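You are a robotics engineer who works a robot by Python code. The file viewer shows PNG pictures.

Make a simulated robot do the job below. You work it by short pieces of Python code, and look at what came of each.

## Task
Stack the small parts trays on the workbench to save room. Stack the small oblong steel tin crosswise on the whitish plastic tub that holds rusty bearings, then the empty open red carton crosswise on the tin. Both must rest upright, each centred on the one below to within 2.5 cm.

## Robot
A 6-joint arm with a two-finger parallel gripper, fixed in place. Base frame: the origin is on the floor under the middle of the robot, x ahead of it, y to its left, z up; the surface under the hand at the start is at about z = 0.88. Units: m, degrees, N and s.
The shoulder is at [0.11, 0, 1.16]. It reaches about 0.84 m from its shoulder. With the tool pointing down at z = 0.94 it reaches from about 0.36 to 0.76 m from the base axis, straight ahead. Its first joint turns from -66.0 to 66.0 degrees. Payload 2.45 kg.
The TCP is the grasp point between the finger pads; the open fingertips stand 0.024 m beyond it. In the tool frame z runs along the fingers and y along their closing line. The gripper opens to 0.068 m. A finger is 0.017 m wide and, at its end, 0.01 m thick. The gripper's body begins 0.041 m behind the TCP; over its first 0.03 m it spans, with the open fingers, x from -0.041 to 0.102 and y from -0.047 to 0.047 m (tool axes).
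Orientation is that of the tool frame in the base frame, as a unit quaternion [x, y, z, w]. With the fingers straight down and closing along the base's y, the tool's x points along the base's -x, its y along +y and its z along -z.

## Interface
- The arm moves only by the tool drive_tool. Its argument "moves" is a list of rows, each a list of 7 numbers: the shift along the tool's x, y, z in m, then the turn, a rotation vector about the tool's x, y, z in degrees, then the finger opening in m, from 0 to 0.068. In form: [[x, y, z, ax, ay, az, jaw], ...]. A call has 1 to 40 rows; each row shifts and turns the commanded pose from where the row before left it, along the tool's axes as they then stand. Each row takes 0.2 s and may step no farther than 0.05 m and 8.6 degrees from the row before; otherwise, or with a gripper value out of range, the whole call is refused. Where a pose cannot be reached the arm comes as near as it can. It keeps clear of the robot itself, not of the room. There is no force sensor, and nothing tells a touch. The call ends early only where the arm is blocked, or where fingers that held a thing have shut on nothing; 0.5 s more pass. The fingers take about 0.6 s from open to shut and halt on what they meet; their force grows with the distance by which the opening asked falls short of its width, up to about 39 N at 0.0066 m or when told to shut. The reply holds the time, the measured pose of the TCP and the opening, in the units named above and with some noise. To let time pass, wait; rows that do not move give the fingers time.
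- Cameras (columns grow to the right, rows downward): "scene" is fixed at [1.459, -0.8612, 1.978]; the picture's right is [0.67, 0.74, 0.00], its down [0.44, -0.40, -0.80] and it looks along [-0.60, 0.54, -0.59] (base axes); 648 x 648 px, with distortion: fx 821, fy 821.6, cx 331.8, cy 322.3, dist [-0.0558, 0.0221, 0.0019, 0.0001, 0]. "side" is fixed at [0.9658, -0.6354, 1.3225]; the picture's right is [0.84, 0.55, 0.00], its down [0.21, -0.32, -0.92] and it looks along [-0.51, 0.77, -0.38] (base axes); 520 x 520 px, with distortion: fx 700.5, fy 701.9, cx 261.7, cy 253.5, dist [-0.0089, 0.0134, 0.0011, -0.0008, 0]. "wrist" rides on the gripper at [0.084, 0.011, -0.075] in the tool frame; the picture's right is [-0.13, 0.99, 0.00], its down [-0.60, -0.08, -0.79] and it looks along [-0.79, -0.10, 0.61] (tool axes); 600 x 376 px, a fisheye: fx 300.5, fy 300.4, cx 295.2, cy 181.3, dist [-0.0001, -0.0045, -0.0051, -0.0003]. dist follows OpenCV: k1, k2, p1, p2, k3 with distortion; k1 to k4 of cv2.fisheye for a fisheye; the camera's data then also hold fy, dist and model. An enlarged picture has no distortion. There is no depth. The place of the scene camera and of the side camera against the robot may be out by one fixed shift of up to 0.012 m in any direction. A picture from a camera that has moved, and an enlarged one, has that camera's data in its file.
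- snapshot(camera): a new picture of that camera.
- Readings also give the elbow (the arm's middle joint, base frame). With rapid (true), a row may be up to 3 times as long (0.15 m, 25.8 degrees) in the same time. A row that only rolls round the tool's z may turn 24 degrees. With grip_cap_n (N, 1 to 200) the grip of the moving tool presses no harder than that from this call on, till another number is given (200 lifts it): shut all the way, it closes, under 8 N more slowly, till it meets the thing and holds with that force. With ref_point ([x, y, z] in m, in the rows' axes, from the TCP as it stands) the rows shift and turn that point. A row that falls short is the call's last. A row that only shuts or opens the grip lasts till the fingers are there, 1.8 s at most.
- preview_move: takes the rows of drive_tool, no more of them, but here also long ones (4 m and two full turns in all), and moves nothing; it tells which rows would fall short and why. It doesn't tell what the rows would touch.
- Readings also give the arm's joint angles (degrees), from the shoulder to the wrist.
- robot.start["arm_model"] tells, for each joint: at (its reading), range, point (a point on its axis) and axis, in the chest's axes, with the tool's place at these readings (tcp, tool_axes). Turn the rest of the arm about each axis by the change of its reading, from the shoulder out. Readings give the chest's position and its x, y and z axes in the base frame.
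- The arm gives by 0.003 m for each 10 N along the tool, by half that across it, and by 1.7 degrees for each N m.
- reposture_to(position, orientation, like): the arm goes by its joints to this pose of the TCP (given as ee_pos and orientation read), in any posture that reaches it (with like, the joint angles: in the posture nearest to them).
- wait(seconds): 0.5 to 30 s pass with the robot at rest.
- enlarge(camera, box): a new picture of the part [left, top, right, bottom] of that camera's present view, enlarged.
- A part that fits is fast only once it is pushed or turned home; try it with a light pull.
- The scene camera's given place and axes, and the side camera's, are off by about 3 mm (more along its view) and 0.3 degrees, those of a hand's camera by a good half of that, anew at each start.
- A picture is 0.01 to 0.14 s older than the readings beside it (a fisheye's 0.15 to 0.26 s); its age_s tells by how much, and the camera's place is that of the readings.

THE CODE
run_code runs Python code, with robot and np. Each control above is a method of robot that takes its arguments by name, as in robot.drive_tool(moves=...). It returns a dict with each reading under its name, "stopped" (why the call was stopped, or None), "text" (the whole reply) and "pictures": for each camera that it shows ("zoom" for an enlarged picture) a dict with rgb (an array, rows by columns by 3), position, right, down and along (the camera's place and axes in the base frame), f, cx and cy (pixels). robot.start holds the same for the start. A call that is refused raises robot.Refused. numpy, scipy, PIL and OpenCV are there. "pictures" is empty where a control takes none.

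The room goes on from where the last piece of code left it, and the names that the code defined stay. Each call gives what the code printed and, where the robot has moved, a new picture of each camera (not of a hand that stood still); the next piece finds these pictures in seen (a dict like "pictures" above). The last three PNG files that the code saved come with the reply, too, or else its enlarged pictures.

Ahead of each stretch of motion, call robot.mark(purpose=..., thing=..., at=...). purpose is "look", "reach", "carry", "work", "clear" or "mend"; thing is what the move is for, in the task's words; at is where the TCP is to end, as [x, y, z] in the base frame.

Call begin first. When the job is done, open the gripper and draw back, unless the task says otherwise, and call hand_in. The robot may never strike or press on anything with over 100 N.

Request:
begin()

```text
The code runs in /workdir/runs/start0.
t: 0.0
ee_pos: [0.4822, 0.0943, 1.1465]
orientation: [0.0, 1.0, 0.0, 0.0]
grip_width: 0.0678
joint angles: [-14.3, 7.9, 0.0, 112.1, 0.0, 60.0, 14.2]
elbow: [0.1787, 0.02, 1.4704]
chest position: [0.1099, 0.0008, 1.1599]
chest axes: [[1.0, 0.0, 0.0], [0.0, 1.0, 0.0], [0.0, 0.0, 1.0]]
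at 0 s; pictures: scene, wrist, side
```

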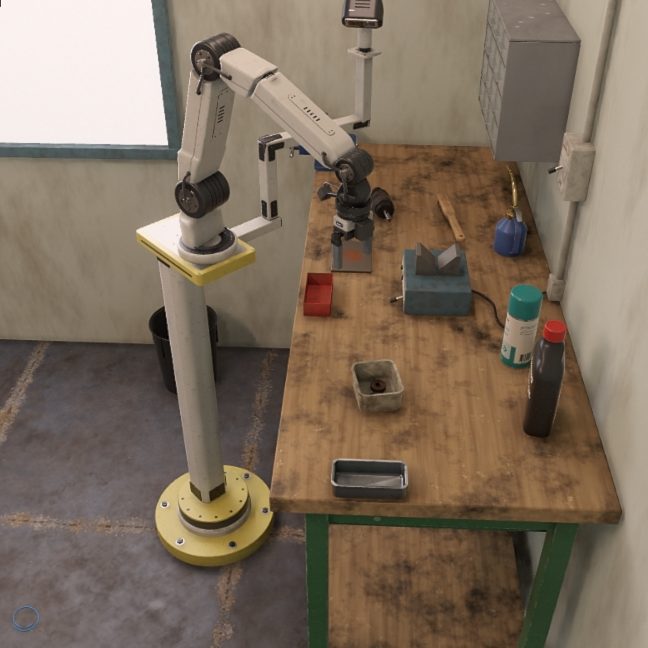

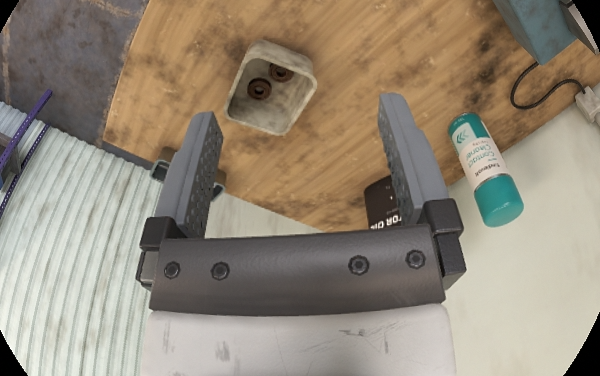

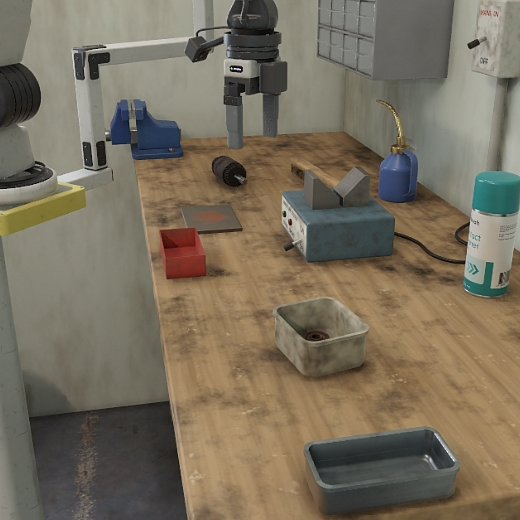

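```python
import json
print(robot.start.keys())
print(robot.start["arm_model"])
for c,p in robot.start["pictures"].items():
    print(c,{k:v for k,v in p.items() if k!='rgb'})
Z={}
Z['side_tin']=robot.enlarge(camera='side',box=[295,385,470,520])
Z['side_tub']=robot.enlarge(camera='side',box=[262,278,382,398])
Z['side_red']=robot.enlarge(camera='side',box=[138,208,228,298])
for k,v in Z.items():
    print(k,v['text'],{a:b for a,b in v['pictures']['zoom'].items() if a!='rgb'},v['pictures']['zoom']['rgb'].shape)
```

```text
dict_keys(['stopped', 'text', 't', 'ee_pos', 'orientation', 'grip_width', 'joint angles', 'elbow', 'chest position', 'chest axes', 'pictures', 'arm_model'])
{'at': [-14.26, 7.9, 0.0, 112.06, 0.02, 60.01, 14.21], 'range': [[-64.0, 64.0], [-18.0, 155.0], [0.0, 0.0], [2.0, 147.0], [-164.0, 164.0], [-115.0, 115.0], [-172.0, 172.0]], 'point': [[0.0, 0.0, -0.118], [0.0, 0.0, 0.0], [0.0127, 0.0032, 0.0941], [0.0697, 0.0177, 0.3099], [0.1758, 0.0447, 0.2798], [0.3718, 0.0945, 0.1633], [0.3718, 0.0945, 0.0973]], 'axis': [[0.0, 0.0, -1.0], [-0.2463, 0.9692, 0.0], [0.0, 0.0, 0.0], [-0.2463, 0.9692, 0.0], [0.8397, 0.2134, -0.4994], [-0.2461, 0.9692, 0.0003], [0.0003, 0.0004, -1.0]], 'slides': [False, False, False, False, False, False, False], 'tcp': [0.3718, 0.0945, -0.0137], 'tool_axes': [[-1.0, -0.0006, -0.0003], [-0.0006, 1.0, 0.0004], [0.0003, 0.0004, -1.0]]}
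scene {'position': array([ 1.459 , -0.8612,  1.978 ]), 'right': array([0.67  , 0.7424, 0.    ]), 'down': array([ 0.4412, -0.3982, -0.8042]), 'along': array([-0.5971,  0.5388, -0.5943]), 'f': 821.0, 'cx': 331.8, 'cy': 322.3, 'fy': 821.6, 'dist': array([-0.0558,  0.0221,  0.0019,  0.0001,  0.    ]), 'model': 'radial', 'age_s': 0.038}
wrist {'position': array([0.3972, 0.1076, 1.2209]), 'right': array([0.1298, 0.9915, 0.0013]), 'down': array([ 0.6035, -0.08  ,  0.7934]), 'along': array([ 0.7867, -0.1021, -0.6088]), 'f': 300.5, 'cx': 295.2, 'cy': 181.3, 'fy': 300.4, 'dist': array([-0.0001, -0.0045, -0.0051, -0.0003]), 'model': 'fisheye', 'age_s': 0.216}
side {'position': array([ 0.9658, -0.6354,  1.3225]), 'right': array([0.836 , 0.5488, 0.    ]), 'down': array([ 0.2091, -0.3185, -0.9246]), 'along': array([-0.5074,  0.7729, -0.381 ]), 'f': 700.5, 'cx': 261.7, 'cy': 253.5, 'fy': 701.9, 'dist': array([-0.0089,  0.0134,  0.0011, -0.0008,  0.    ]), 'model': 'radial', 'age_s': 0.018}
side_tin 2.97 times; it has an f, cx and cy of its own {'position': array([ 0.9658, -0.6354,  1.3225]), 'right': array([0.836 , 0.5488, 0.    ]), 'down': array([ 0.2091, -0.3185, -0.9246]), 'along': array([-0.5074,  0.7729, -0.381 ]), 'f': 2077.8, 'cx': -98.8, 'cy': -275.9, 'age_s': 0.018} (520, 520, 3)
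side_tub 4.33 times; it has an f, cx and cy of its own {'position': array([ 0.9658, -0.6354,  1.3225]), 'right': array([0.836 , 0.5488, 0.    ]), 'down': array([ 0.2091, -0.3185, -0.9246]), 'along': array([-0.5074,  0.7729, -0.381 ]), 'f': 3033.5, 'cx': -1.5, 'cy': -105.1, 'age_s': 0.018} (520, 520, 3)
side_red 5.78 times; it has an f, cx and cy of its own {'position': array([ 0.9658, -0.6354,  1.3225]), 'right': array([0.836 , 0.5488, 0.    ]), 'down': array([ 0.2091, -0.3185, -0.9246]), 'along': array([-0.5074,  0.7729, -0.381 ]), 'f': 4046.5, 'cx': 714.6, 'cy': 263.0, 'age_s': 0.018} (520, 520, 3)
at 0 s; pictures: 002_zoom.png, 003_zoom.png, 004_zoom.png
```

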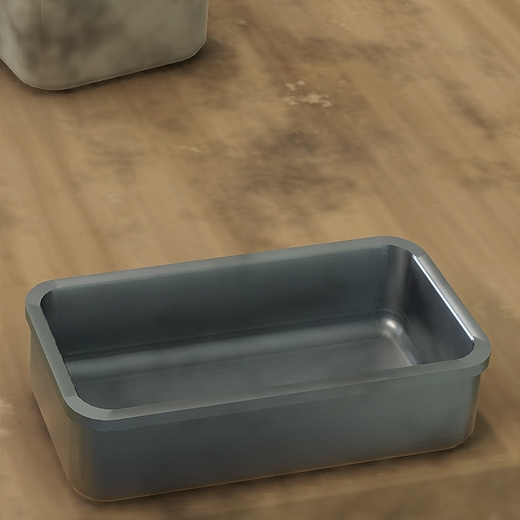

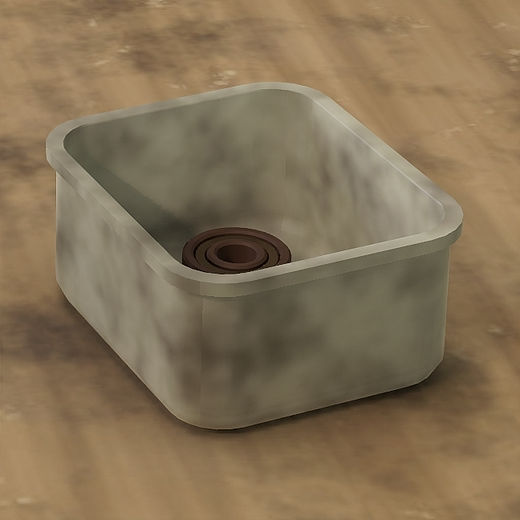

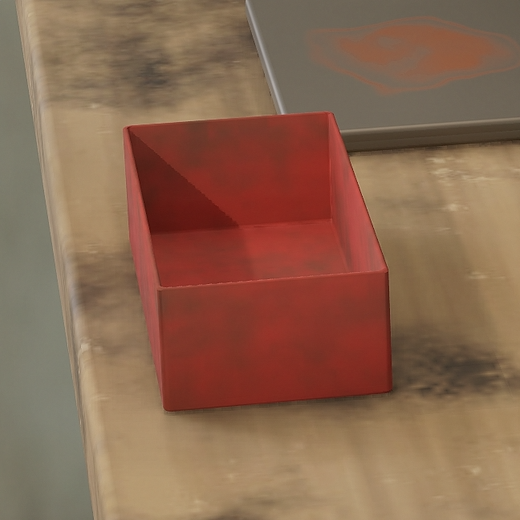

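```python
Z['scene_tin']=robot.enlarge(camera='scene',box=[316,425,424,533])
Z['scene_tub']=robot.enlarge(camera='scene',box=[323,332,431,440])
Z['scene_red']=robot.enlarge(camera='scene',box=[265,240,373,348])
for k,v in Z.items():
    print(k,v['text'],{a:b for a,b in v['pictures']['zoom'].items() if a in('f','cx','cy')},v['pictures']['zoom']['rgb'].shape)
```

```text
side_tin 2.97 times; it has an f, cx and cy of its own {'f': 2077.8, 'cx': -98.8, 'cy': -275.9} (520, 520, 3)
side_tub 4.33 times; it has an f, cx and cy of its own {'f': 3033.5, 'cx': -1.5, 'cy': -105.1} (520, 520, 3)
side_red 5.78 times; it has an f, cx and cy of its own {'f': 4046.5, 'cx': 714.6, 'cy': 263.0} (520, 520, 3)
scene_tin 5.97 times; it has an f, cx and cy of its own {'f': 4903.9, 'cx': 95.0, 'cy': -613.1} (648, 648, 3)
scene_tub 6.00 times; it has an f, cx and cy of its own {'f': 4922.8, 'cx': 52.5, 'cy': -58.0} (648, 648, 3)
scene_red 6.00 times; it has an f, cx and cy of its own {'f': 4922.8, 'cx': 400.8, 'cy': 494.1} (648, 648, 3)
at 0 s; pictures: 005_zoom.png, 006_zoom.png, 007_zoom.png
```

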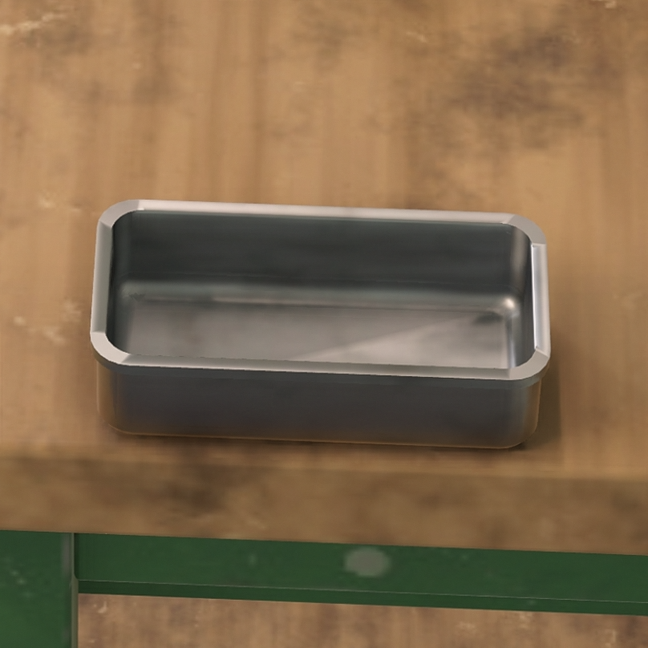

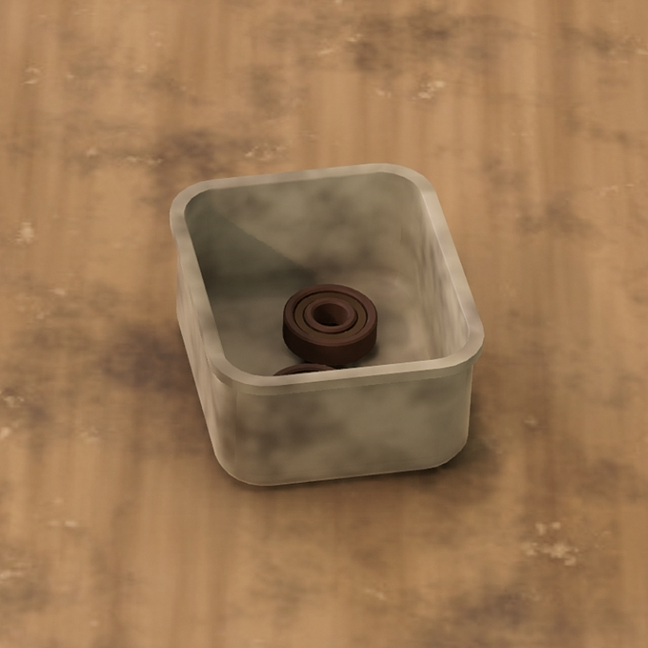

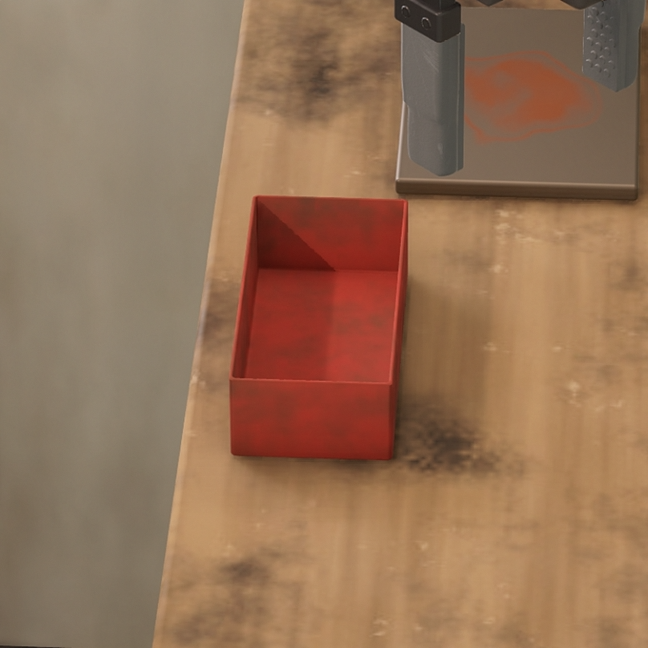

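```python
import cv2
from PIL import Image, ImageDraw
from scipy.spatial.transform import Rotation as R
from scipy.optimize import least_squares
def cam(k): return Z[k]['pictures']['zoom']
def M(c): return np.array([c['right'],c['down'],c['along']])
def Kof(c): return np.array([[c['f'],0,c['cx']],[0,c.get('fy',c['f']),c['cy']],[0,0,1.]])
def proj(c,P):
    P=np.atleast_2d(np.array(P,float)); q=(P-c['position'])@M(c).T
    m=c.get('model')
    if m=='fisheye':
        r=np.hypot(q[:,0],q[:,1]); th=np.arctan2(r,q[:,2]); d=c['dist']
        td=th*(1+d[0]*th**2+d[1]*th**4+d[2]*th**6+d[3]*th**8)
        return np.c_[c['f']*td*q[:,0]/r+c['cx'],c['fy']*td*q[:,1]/r+c['cy']]
    if m=='radial':
        return cv2.projectPoints(q,np.zeros(3),np.zeros(3),Kof(c),np.array(c['dist']))[0].reshape(-1,2)
    return np.c_[c['f']*q[:,0]/q[:,2]+c['cx'],c.get('fy',c['f'])*q[:,1]/q[:,2]+c['cy']]
def ray(c,uv):
    uv=np.array(uv,float).reshape(-1,1,2); m=c.get('model')
    if m=='fisheye': n=cv2.fisheye.undistortPoints(uv,Kof(c),np.array(c['dist'])).reshape(-1,2)
    elif m=='radial': n=cv2.undistortPoints(uv,Kof(c),np.array(c['dist'])).reshape(-1,2)
    else: n=(uv.reshape(-1,2)-[c['cx'],c['cy']])/[c['f'],c.get('fy',c['f'])]
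    d=np.c_[n,np.ones(len(n))]@M(c); d/=np.linalg.norm(d,axis=1)[:,None]
    return d.squeeze()
def onz(c,uv,z):
    d=np.atleast_2d(ray(c,uv)); return (c['position']+d*((z-c['position'][2])/d[:,2])[:,None]).squeeze()
def tri(*obs):
    A=np.zeros((3,3));b=np.zeros(3)
    for c,uv in obs:
        d=ray(c,uv);Q=np.eye(3)-np.outer(d,d);A+=Q;b+=Q@c['position']
    P=np.linalg.solve(A,b)
    return P,[round(float(np.linalg.norm(np.cross(P-c['position'],ray(c,uv)))),4) for c,uv in obs]
np.set_printoptions(precision=4,suppress=True)
a,b=cam('side_red'),cam('scene_red')
pts=[((125,128),(254,196)),((333,112),(408,200)),((388,270),(391,382)),((159,289),(230,378)),((164,411),(232,456)),((392,392),(392,460))]
for u,v in pts: print(tri((a,u),(b,v)))
Z['side_f']=robot.enlarge(camera='side',box=[208,70,298,160])
Z['scene_f']=robot.enlarge(camera='scene',box=[300,180,408,288])
Z['wrist_tub']=robot.enlarge(camera='wrist',box=[200,25,340,150])
for k in ['side_f','scene_f','wrist_tub']:
    print(k,{a:b for a,b in cam(k).items() if a!='rgb'},cam(k)['rgb'].shape)
```

```text
(array([0.2038, 0.1996, 0.908 ]), [0.0058, 0.0058])
(array([0.2496, 0.2405, 0.91  ]), [0.0058, 0.0058])
(array([0.3398, 0.15  , 0.9114]), [0.0058, 0.0058])
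(array([0.2943, 0.1096, 0.9092]), [0.0056, 0.0056])
(array([0.2955, 0.1081, 0.8744]), [0.0052, 0.0052])
(array([0.3408, 0.1492, 0.8762]), [0.0055, 0.0055])
side_f {'position': array([ 0.9658, -0.6354,  1.3225]), 'right': array([0.836 , 0.5488, 0.    ]), 'down': array([ 0.2091, -0.3185, -0.9246]), 'along': array([-0.5074,  0.7729, -0.381 ]), 'f': 4042.8, 'cx': 310.1, 'cy': 1058.5, 'age_s': 0.018} (520, 520, 3)
scene_f {'position': array([ 1.459 , -0.8612,  1.978 ]), 'right': array([0.67  , 0.7424, 0.    ]), 'down': array([ 0.4412, -0.3982, -0.8042]), 'along': array([-0.5971,  0.5388, -0.5943]), 'f': 4907.6, 'cx': 190.8, 'cy': 852.7, 'age_s': 0.038} (648, 648, 3)
wrist_tub {'position': array([0.3972, 0.1076, 1.2209]), 'right': array([0.1298, 0.9915, 0.0013]), 'down': array([ 0.6035, -0.08  ,  0.7934]), 'along': array([ 0.7867, -0.1021, -0.6088]), 'f': 1134.2, 'cx': 411.8, 'cy': 697.6, 'age_s': 0.216} (600, 600, 3)
at 0 s; pictures: 008_zoom.png, 009_zoom.png, 010_zoom.png
```

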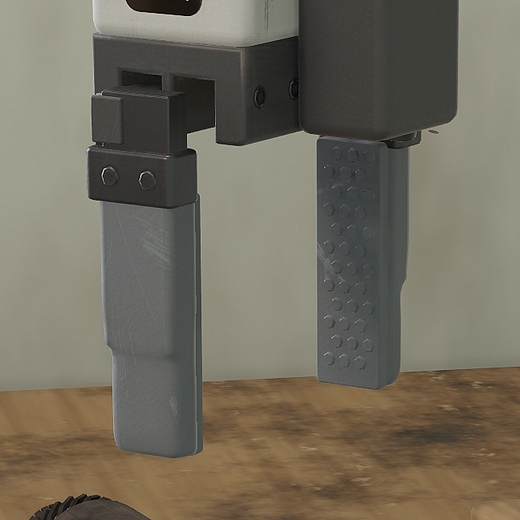

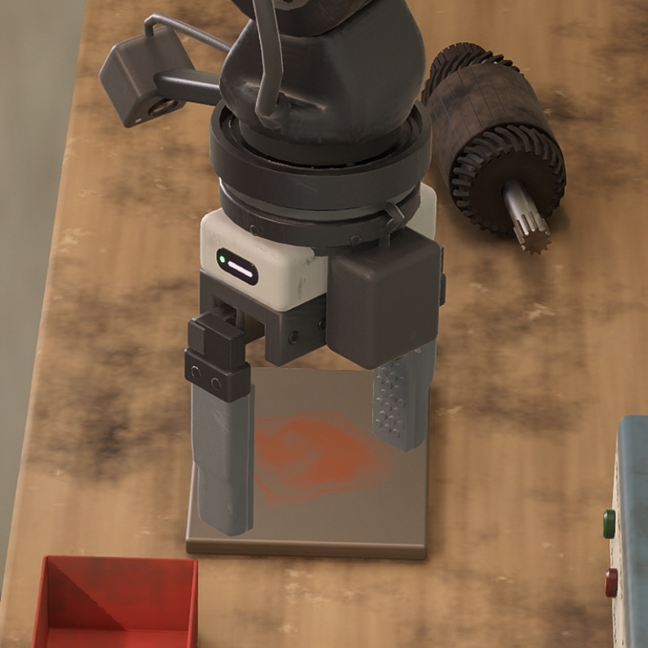

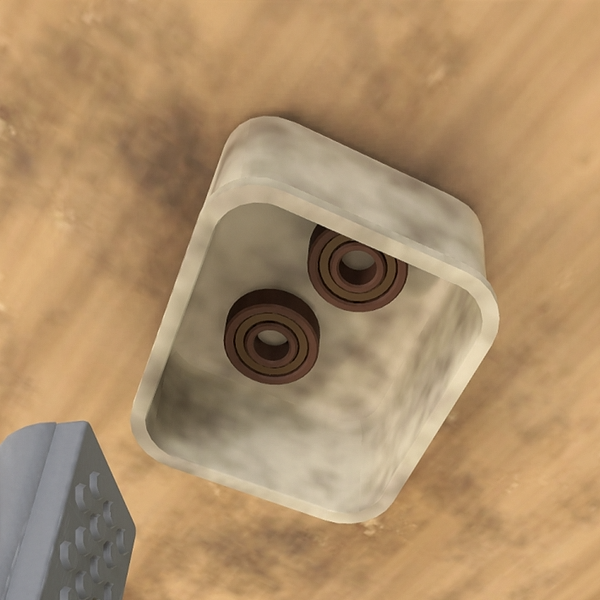

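```python
def overlay(c,polys,name,scale=1,pts=None,cc=None):
    im=Image.fromarray(c['rgb']); im=im.resize((im.width*scale,im.height*scale),Image.LANCZOS); d=ImageDraw.Draw(im)
    for P in polys:
        uv=(proj(cc or c,P)+0.5)*scale-0.5
        d.line([tuple(x) for x in uv],fill=(0,255,0),width=1)
    if pts is not None:
        for p in pts:
            x,y=(np.array(p)+.5)*scale-.5; d.ellipse([x-2,y-2,x+2,y+2],outline=(255,255,0))
    im.save(name)
def finger_polys(pos,q,w):
    Rm=R.from_quat(q).as_matrix(); out=[]
    for s in(-1,1):
        L=np.array([[-.0085,s*w/2,.024],[.0085,s*w/2,.024],[.0085,s*(w/2+.01),.024],[-.0085,s*(w/2+.01),.024],[-.0085,s*w/2,.024],[-.0085,s*w/2,-.03],[.0085,s*w/2,-.03],[.0085,s*w/2,.024]])
        out.append(L@Rm.T+pos)
    return out
S=robot.start
fp=finger_polys(np.array(S['ee_pos']),S['orientation'],S['grip_width'])
overlay(cam('side_f'),fp,'a.png',2);overlay(cam('scene_f'),fp,'b.png',2);overlay(S['pictures']['wrist'],fp,'c.png',2)
for k in ['side_f','scene_f']:
    for P in fp: print(k,proj(cam(k),P[:4]))
```

```text
side_f [[237.6243 415.3032]
 [171.8228 405.0877]
 [144.6533 414.2309]
 [210.7785 424.6326]]
side_f [[407.5782 356.2408]
 [343.9405 347.1659]
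 [367.6741 339.1789]
 [430.9981 348.102 ]]
scene_f [[300.6441 523.4857]
 [264.8615 502.4808]
 [242.1682 513.5992]
 [277.927  534.7473]]
scene_f [[450.6795 449.1078]
 [414.7645 429.0369]
 [436.3073 418.4821]
 [472.2378 438.4205]]
at 0 s; pictures: a.png, b.png, c.png
```

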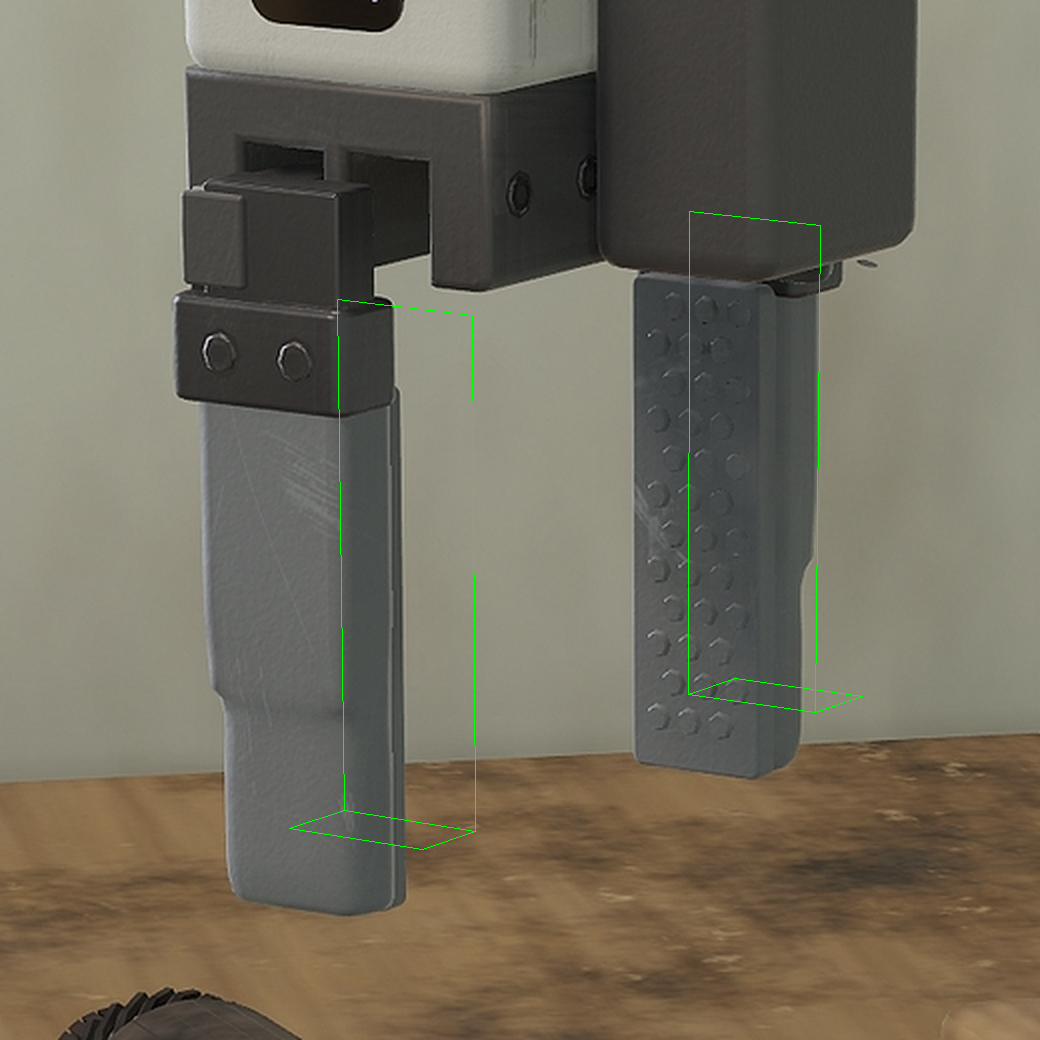

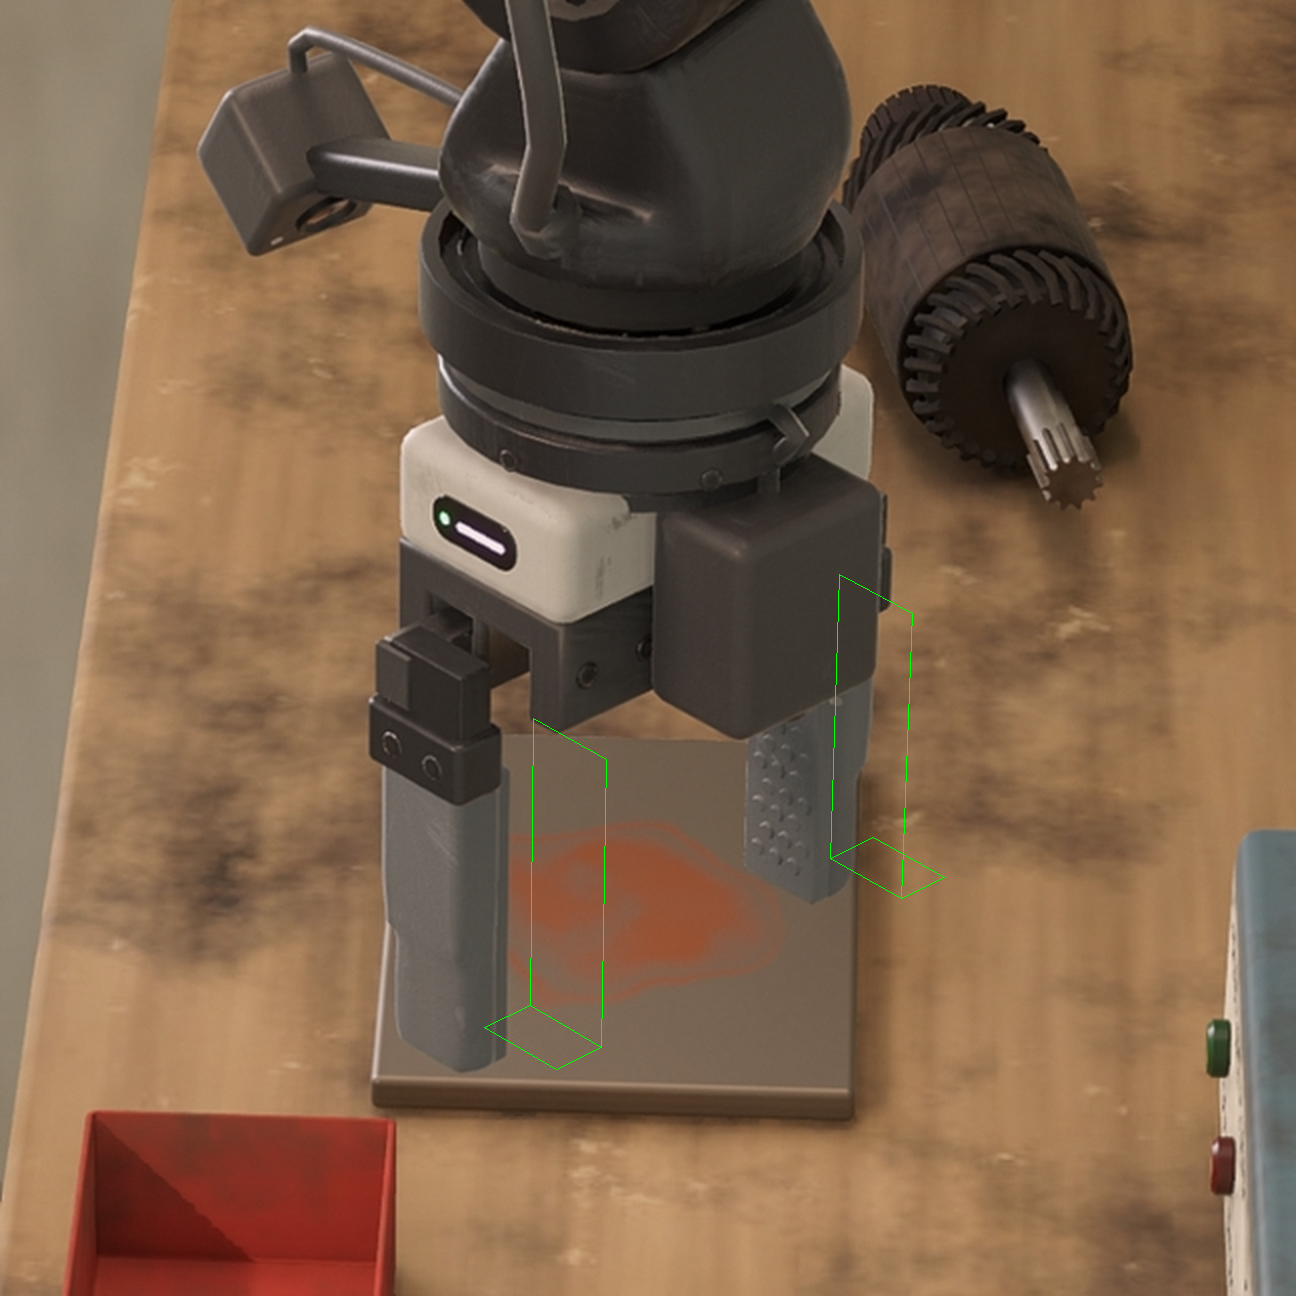

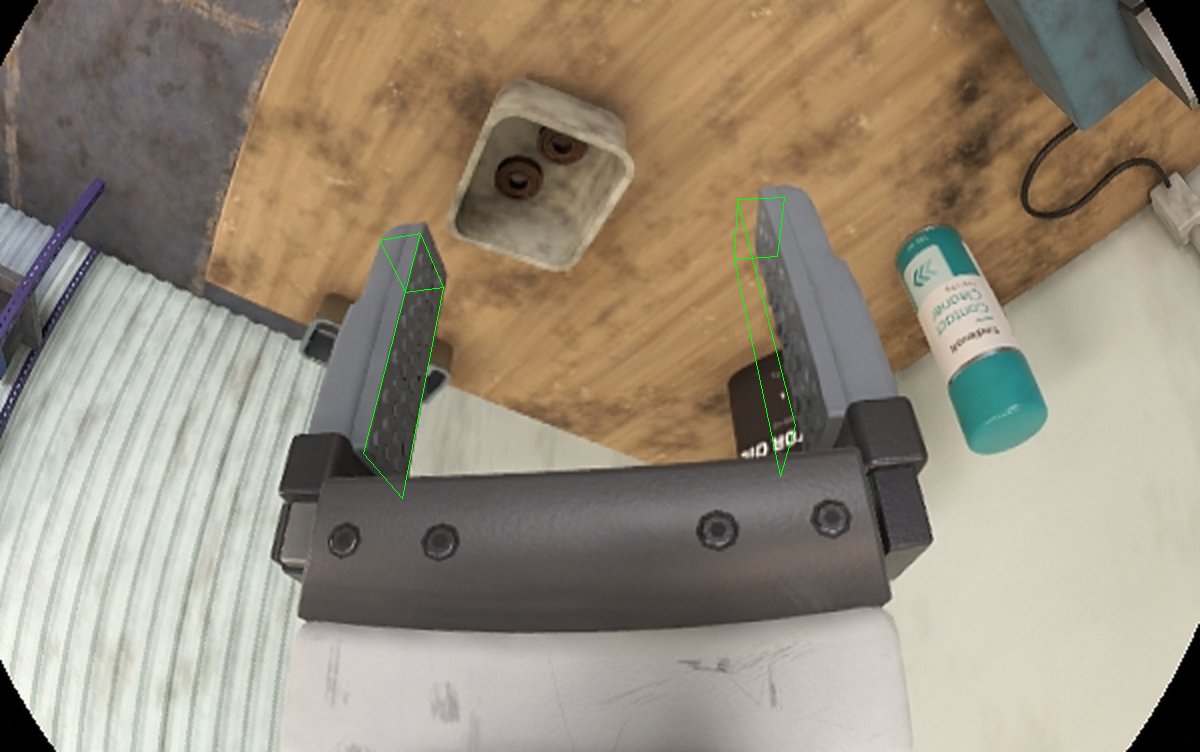

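```python
P0=S['pictures']
def rect(c,z,x0=0.2,x1=1.0,y0=-0.3,y1=0.6,res=0.001,cc=None):
    xs=np.arange(x0,x1,res);ys=np.arange(y0,y1,res)
    X,Y=np.meshgrid(xs,ys); P=np.c_[X.ravel(),Y.ravel(),np.full(X.size,z)]
    uv=proj(cc or c,P).reshape(*X.shape,2).astype(np.float32)
    return cv2.remap(c['rgb'],uv[...,0],uv[...,1],cv2.INTER_CUBIC)
for n,z in [('scene',.876),('side',.872),('wrist',.88)]:
    Image.fromarray(rect(P0[n],z)[::-1]).save(n+'_r.png')
Z['wrist_fl']=robot.enlarge(camera='wrist',box=[170,90,250,170])
Z['wrist_fr']=robot.enlarge(camera='wrist',box=[350,75,430,155])
```

```text
at 0 s; pictures: scene_r.png, side_r.png, wrist_r.png
```

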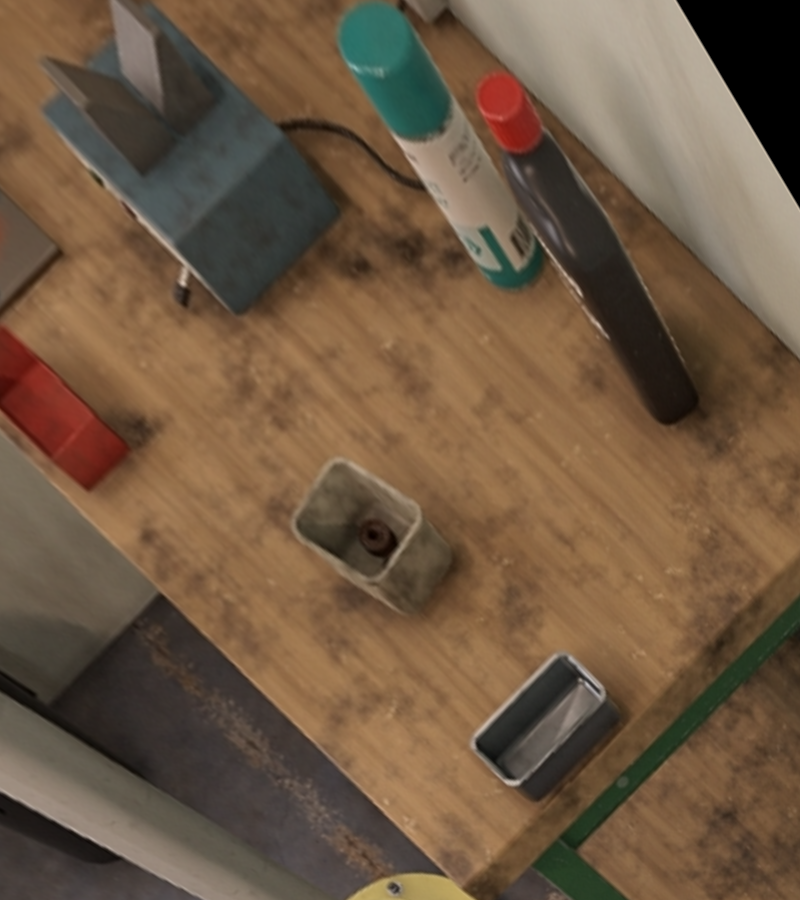

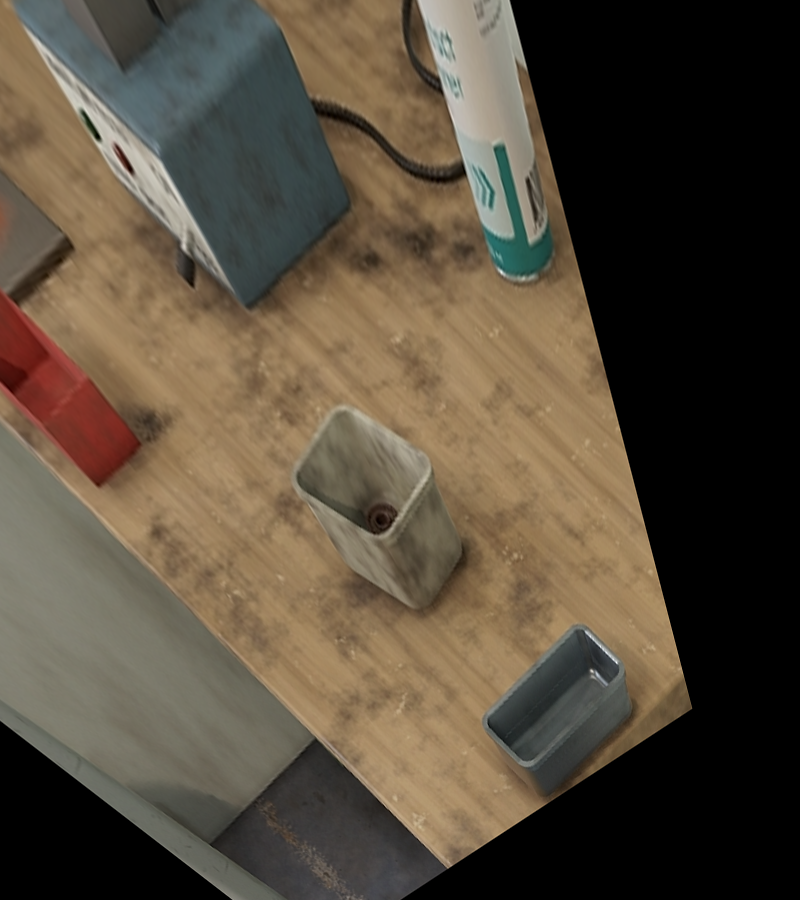

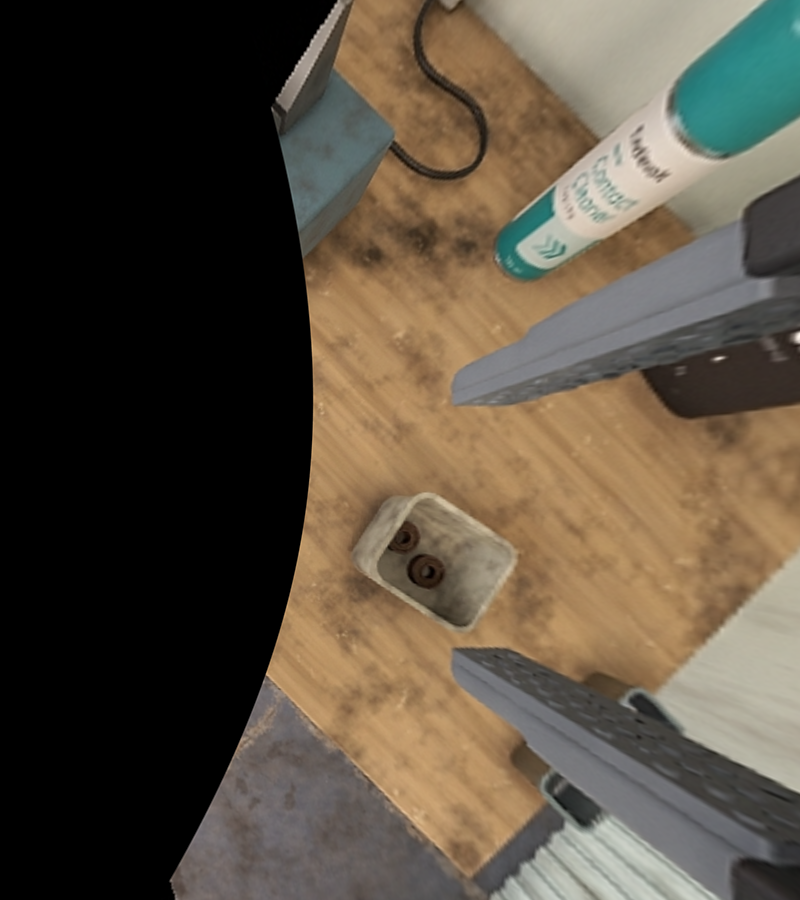

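```python
overlay(cam('wrist_fl'),fp,'a.png',1);overlay(cam('wrist_fr'),fp,'b.png',1)
```

```text
at 0 s; pictures: a.png, b.png
```

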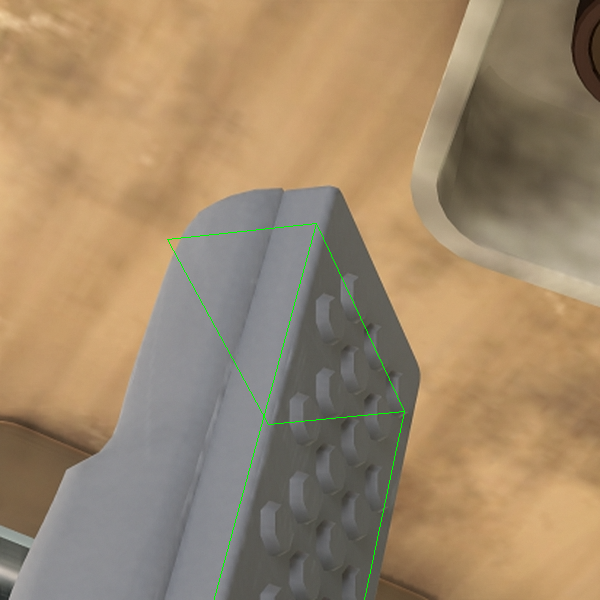

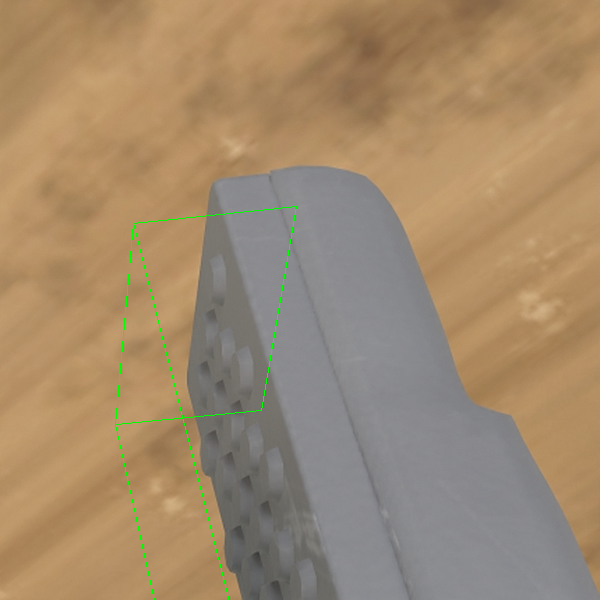

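```python
def hp(im):
    g=cv2.cvtColor(im,cv2.COLOR_RGB2GRAY).astype(np.float32)
    return cv2.GaussianBlur(g,(0,0),1.3)-cv2.GaussianBlur(g,(0,0),10)
def woodmask(im):
    h=cv2.cvtColor(im,cv2.COLOR_RGB2HSV)
    return (h[...,0]>5)&(h[...,0]<22)&(h[...,1]>60)&(h[...,2]>35)
def match(cA,zA,cB,zB,ccA=None,ccB=None,x0=0.0,x1=1.05,y0=-0.3,y1=0.7,h=25,s=22,step=25,thr=.75):
    A=rect(cA,zA,x0,x1,y0,y1,cc=ccA);B=rect(cB,zB,x0,x1,y0,y1,cc=ccB);mA=woodmask(A);mB=woodmask(B);A=hp(A);B=hp(B);out=[]
    for i in range(h+s,A.shape[0]-h-s,step):
        for j in range(h+s,A.shape[1]-h-s,step):
            if mA[i-h-6:i+h+7,j-h-6:j+h+7].mean()<.995: continue
            r=cv2.matchTemplate(B[i-h-s:i+h+s+1,j-h-s:j+h+s+1],A[i-h:i+h+1,j-h:j+h+1],cv2.TM_CCOEFF_NORMED)
            _,mx,_,(u,v)=cv2.minMaxLoc(r)
            if mx<thr or min(u,v)<1 or max(u,v)>2*s-1: continue
            ii,jj=i+v-s,j+u-s
            if mB[max(ii-h-6,0):ii+h+7,max(jj-h-6,0):jj+h+7].mean()<.995: continue
            g=np.array([r[v,u+1]-r[v,u-1],r[v+1,u]-r[v-1,u]])/2
            H=np.array([[r[v,u+1]+r[v,u-1]-2*mx,(r[v+1,u+1]+r[v-1,u-1]-r[v+1,u-1]-r[v-1,u+1])/4],[0,r[v+1,u]+r[v-1,u]-2*mx]]);H[1,0]=H[0,1]
            d=-np.linalg.solve(H,g)
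            if abs(d).max()>1.2: continue
            PA=[x0+j*.001,y0+i*.001,zA];PB=[x0+(jj+d[0])*.001,y0+(ii+d[1])*.001,zB]
            out.append((proj(ccA or cA,PA)[0],proj(ccB or cB,PB)[0]))
    return np.array(out)
zz={'scene':.876,'side':.872,'wrist':.88}
MM={}
for a,b in [('scene','side'),('scene','wrist'),('side','wrist')]:
    MM[a,b]=match(P0[a],zz[a],P0[b],zz[b]); print(a,b,len(MM[a,b]))
def adj(c,p,shift=np.zeros(3)):
    # p: shift in camera axes (3), rotvec in camera axes (3)
    m=M(c); d=dict(c); d['position']=c['position']+p[:3]@m+shift
    m2=R.from_rotvec(p[3:6]).as_matrix()@m
    d['right'],d['down'],d['along']=m2; return d
def fix(c,n,x=None):
    x=X if x is None else x
    if n=='scene': return adj(c,x[0:6],x[18:21])
    if n=='side': return adj(c,x[6:12],x[18:21])
    return adj(c,x[12:18])
ee0=np.array([0.4820,0.0948,1.1464]);R0=R.from_quat(S['orientation']).as_matrix()
fobs=[('side_f',(1,1),(317.3,380.8)),('side_f',(-1,1),(378.8,389.3)),('side_f',(-1,-1),(202.8,451.3)),
('scene_f',(1,1),(371.8,432.8)),('scene_f',(-1,1),(405.8,451.8)),('scene_f',(-1,-1),(252.8,527.8)),
('wrist_fl',(1,-1),(337,185)),('wrist_fl',(-1,-1),(421,372)),('wrist_fr',(1,1),(213,180)),('wrist_fr',(-1,1),(186,380))]
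def res(x,show=False):
    r=[];zt=x[21]
    for (a,b),m in MM.items():
        e=(onz(fix(P0[a],a,x),m[:,0],zt)-onz(fix(P0[b],b,x),m[:,1],zt))[:,:2]
        if show: print(a,b,np.abs(e).mean(0))
        r+=list(e.ravel()/.001)
    for k,(sx,sy),uv in fobs:
        n=k.split('_')[0];c=fix(cam(k),n,x);P=ee0+R0@[sx*x[23],sy*x[22]/2,x[24]]
        e=(proj(c,P)[0]-uv)/c['f']*np.linalg.norm(P-c['position'])
        if show: print(k,e)
        r+=list(e/.0004)
    for i,(u,v) in enumerate(pts):
        z=zt if i>3 else zt+x[25]
        e=(onz(fix(cam('side_red'),'side',x),u,z)-onz(fix(cam('scene_red'),'scene',x),v,z))[:2]
        if show: print('red',e)
        r+=list(e/.001)
    for o,sp,sr in[(0,.003,.3),(6,.003,.3),(12,.0018,.18)]:
        r+=list(x[o:o+3]/np.array([sp,sp,sp*1.7]))+list(x[o+3:o+6]/np.radians(sr))
    r+=list(x[18:21]/.007)+[(x[24]-.024)/.0005]
    return np.array(r)
x0=np.zeros(26);x0[21:]=[.88,.07,.0085,.024,.035]
sol=least_squares(res,x0,loss='soft_l1',f_scale=2,x_scale=.001);X=sol.x
print(X);res(X,True);print(np.sqrt(np.diag(np.linalg.inv(sol.jac.T@sol.jac))))
```

```text
scene side 205
scene wrist 128
side wrist 76
[-0.0002  0.0004 -0.0011  0.0019 -0.0068 -0.0003  0.0007 -0.0012  0.0023
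 -0.0022 -0.0022 -0.0026 -0.0027  0.0014  0.0028  0.0035 -0.0013  0.
  0.0012  0.0049  0.004   0.8819  0.0696  0.0081  0.0241  0.0346]
scene side [0.0001 0.0001]
scene wrist [0.0001 0.0001]
side wrist [0.0001 0.0001]
side_f [ 0.0003 -0.0001]
side_f [ 0.0001 -0.    ]
side_f [0.0001 0.0001]
scene_f [ 0.     -0.0002]
scene_f [ 0.0001 -0.0001]
scene_f [-0.0003  0.    ]
wrist_fl [ 0.0001 -0.0001]
wrist_fl [ 0.     -0.0001]
wrist_fr [-0.0003 -0.0001]
wrist_fr [-0.0002 -0.    ]
red [ 0.0001 -0.0003]
red [-0.0003  0.    ]
red [0.0001 0.0002]
red [-0.0001  0.    ]
red [-0.0014 -0.0001]
red [-0.0005 -0.0005]
[0.0023 0.0022 0.0046 0.0006 0.0019 0.0013 0.0022 0.0023 0.0033 0.0004
 0.002  0.0009 0.0003 0.0005 0.0007 0.0007 0.0018 0.0013 0.004  0.0046
 0.0031 0.0013 0.0005 0.0002 0.0005 0.0005]
at 0 s; pictures: none, as the robot has not moved
```

```python
def C(k): return fix(cam(k),k.split('_')[0])
def sdf(P,p):
    cx,cy,z,yaw,L,W,r=p; c,s=np.cos(np.radians(yaw)),np.sin(np.radians(yaw))
    d=P[:,:2]-[cx,cy]; q=np.abs(np.c_[d@[c,s],d@[-s,c]])-[L/2-r,W/2-r]
    return np.linalg.norm(np.maximum(q,0),axis=1)+np.minimum(q.max(1),0)-r
def rr(p,dz=0,inset=0):
    cx,cy,z,yaw,L,W,r=p; c,s=np.cos(np.radians(yaw)),np.sin(np.radians(yaw));o=[]
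    for k,(sx,sy) in enumerate([(1,1),(-1,1),(-1,-1),(1,-1)]):
        for a in np.radians(np.linspace(0,90,7)+90*k):
            u=sx*(L/2-r)+(r-inset)*np.cos(a);v=sy*(W/2-r)+(r-inset)*np.sin(a);o.append([cx+c*u-s*v,cy+s*u+c*v,z+dz])
    return np.array(o+o[:1])
def fitrim(obs,p0):
    f=lambda p:np.concatenate([sdf(np.atleast_2d(onz(C(k),uv,p[2])),p) for k,uv in obs.items()])
    s=least_squares(f,p0,x_scale=[.001,.001,.001,1,.001,.001,.001]);print(s.x,'rms',np.sqrt(np.mean(s.fun**2)));return s.x
tub_obs={'side_tub':[(80,117),(160,100),(235,86),(275,82),(320,92),(380,139),(445,191),(462,213),(46,143),(55,127),(300,271),(400,249),(100,198)],
'scene_tub':[(215,180),(290,172),(365,164),(400,165),(430,185),(456,255),(481,322),(171,212),(182,192),(300,384),(400,373),(195,300)],
'wrist_tub':[(180,272),(155,345),(135,403),(133,432),(160,462),(240,491),(330,521),(365,522),(393,502),(440,423),(490,338),(498,305),(478,277),(380,231),(290,189)]}
tub=fitrim(tub_obs,[.6,.05,.93,-35,.11,.09,.015])
tin_obs={'side_tin':[(60,280),(200,260),(370,237),(400,238),(425,254),(455,294),(485,336),(25,302),(35,287),(45,345),(200,411),(350,386),(440,371)],
'scene_tin':[(140,200),(300,205),(500,213),(530,219),(546,245),(548,300),(550,345),(98,225),(94,280),(91,330),(112,207),(200,368),(350,374),(500,380)]}
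tin=fitrim(tin_obs,[.77,-.13,.915,48,.13,.07,.012])
rc=np.array([tri((C('side_red'),u),(C('scene_red'),v))[0] for u,v in pts]);print(rc)
print('ctr',rc[:4].mean(0))
for i in range(4):
    d=rc[(i+1)%4]-rc[i];print(np.linalg.norm(d),np.degrees(np.arctan2(d[1],d[0])))
zt=X[21]
def mosaic(names,out):
    ims=[Image.open(n) for n in names];W=sum(i.width for i in ims);H=max(i.height for i in ims)
    m=Image.new('RGB',(W,H));x=0
    for i in ims:m.paste(i,(x,0));x+=i.width
    m.save(out)
for k in tub_obs: overlay(cam(k),[rr(tub),rr(tub,0,.004),rr(tub,zt-tub[2],.002)],'/tmp/'+k+'.png',1,cc=C(k))
for k in tin_obs: overlay(cam(k),[rr(tin),rr(tin,0,.004),rr(tin,zt-tin[2],.002)],'/tmp/'+k+'.png',2,cc=C(k))
mosaic(['/tmp/'+k+'.png' for k in tub_obs],'a.png');mosaic(['/tmp/side_tin.png'],'b.png');mosaic(['/tmp/scene_tin.png'],'c.png')
```

```text
[  0.6111   0.0451   0.931  -32.8543   0.1062   0.0896   0.0175] rms 0.0004669080078083321
[ 0.7727 -0.1343  0.9157 45.2289  0.1324  0.0659  0.0114] rms 0.0003227253651314141
[[0.2168 0.205  0.9162]
 [0.2599 0.248  0.9164]
 [0.3481 0.1589 0.9167]
 [0.3053 0.1161 0.9165]
 [0.3061 0.115  0.8816]
 [0.3486 0.1587 0.8811]]
ctr [0.2825 0.182  0.9164]
0.06095047431063374 44.912627672553434
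0.1253708620596805 -45.289820805492894
0.06060661926900194 -135.0181165265913
0.12544338901477423 134.8673615866543
at 0 s; pictures: a.png, b.png, c.png
```

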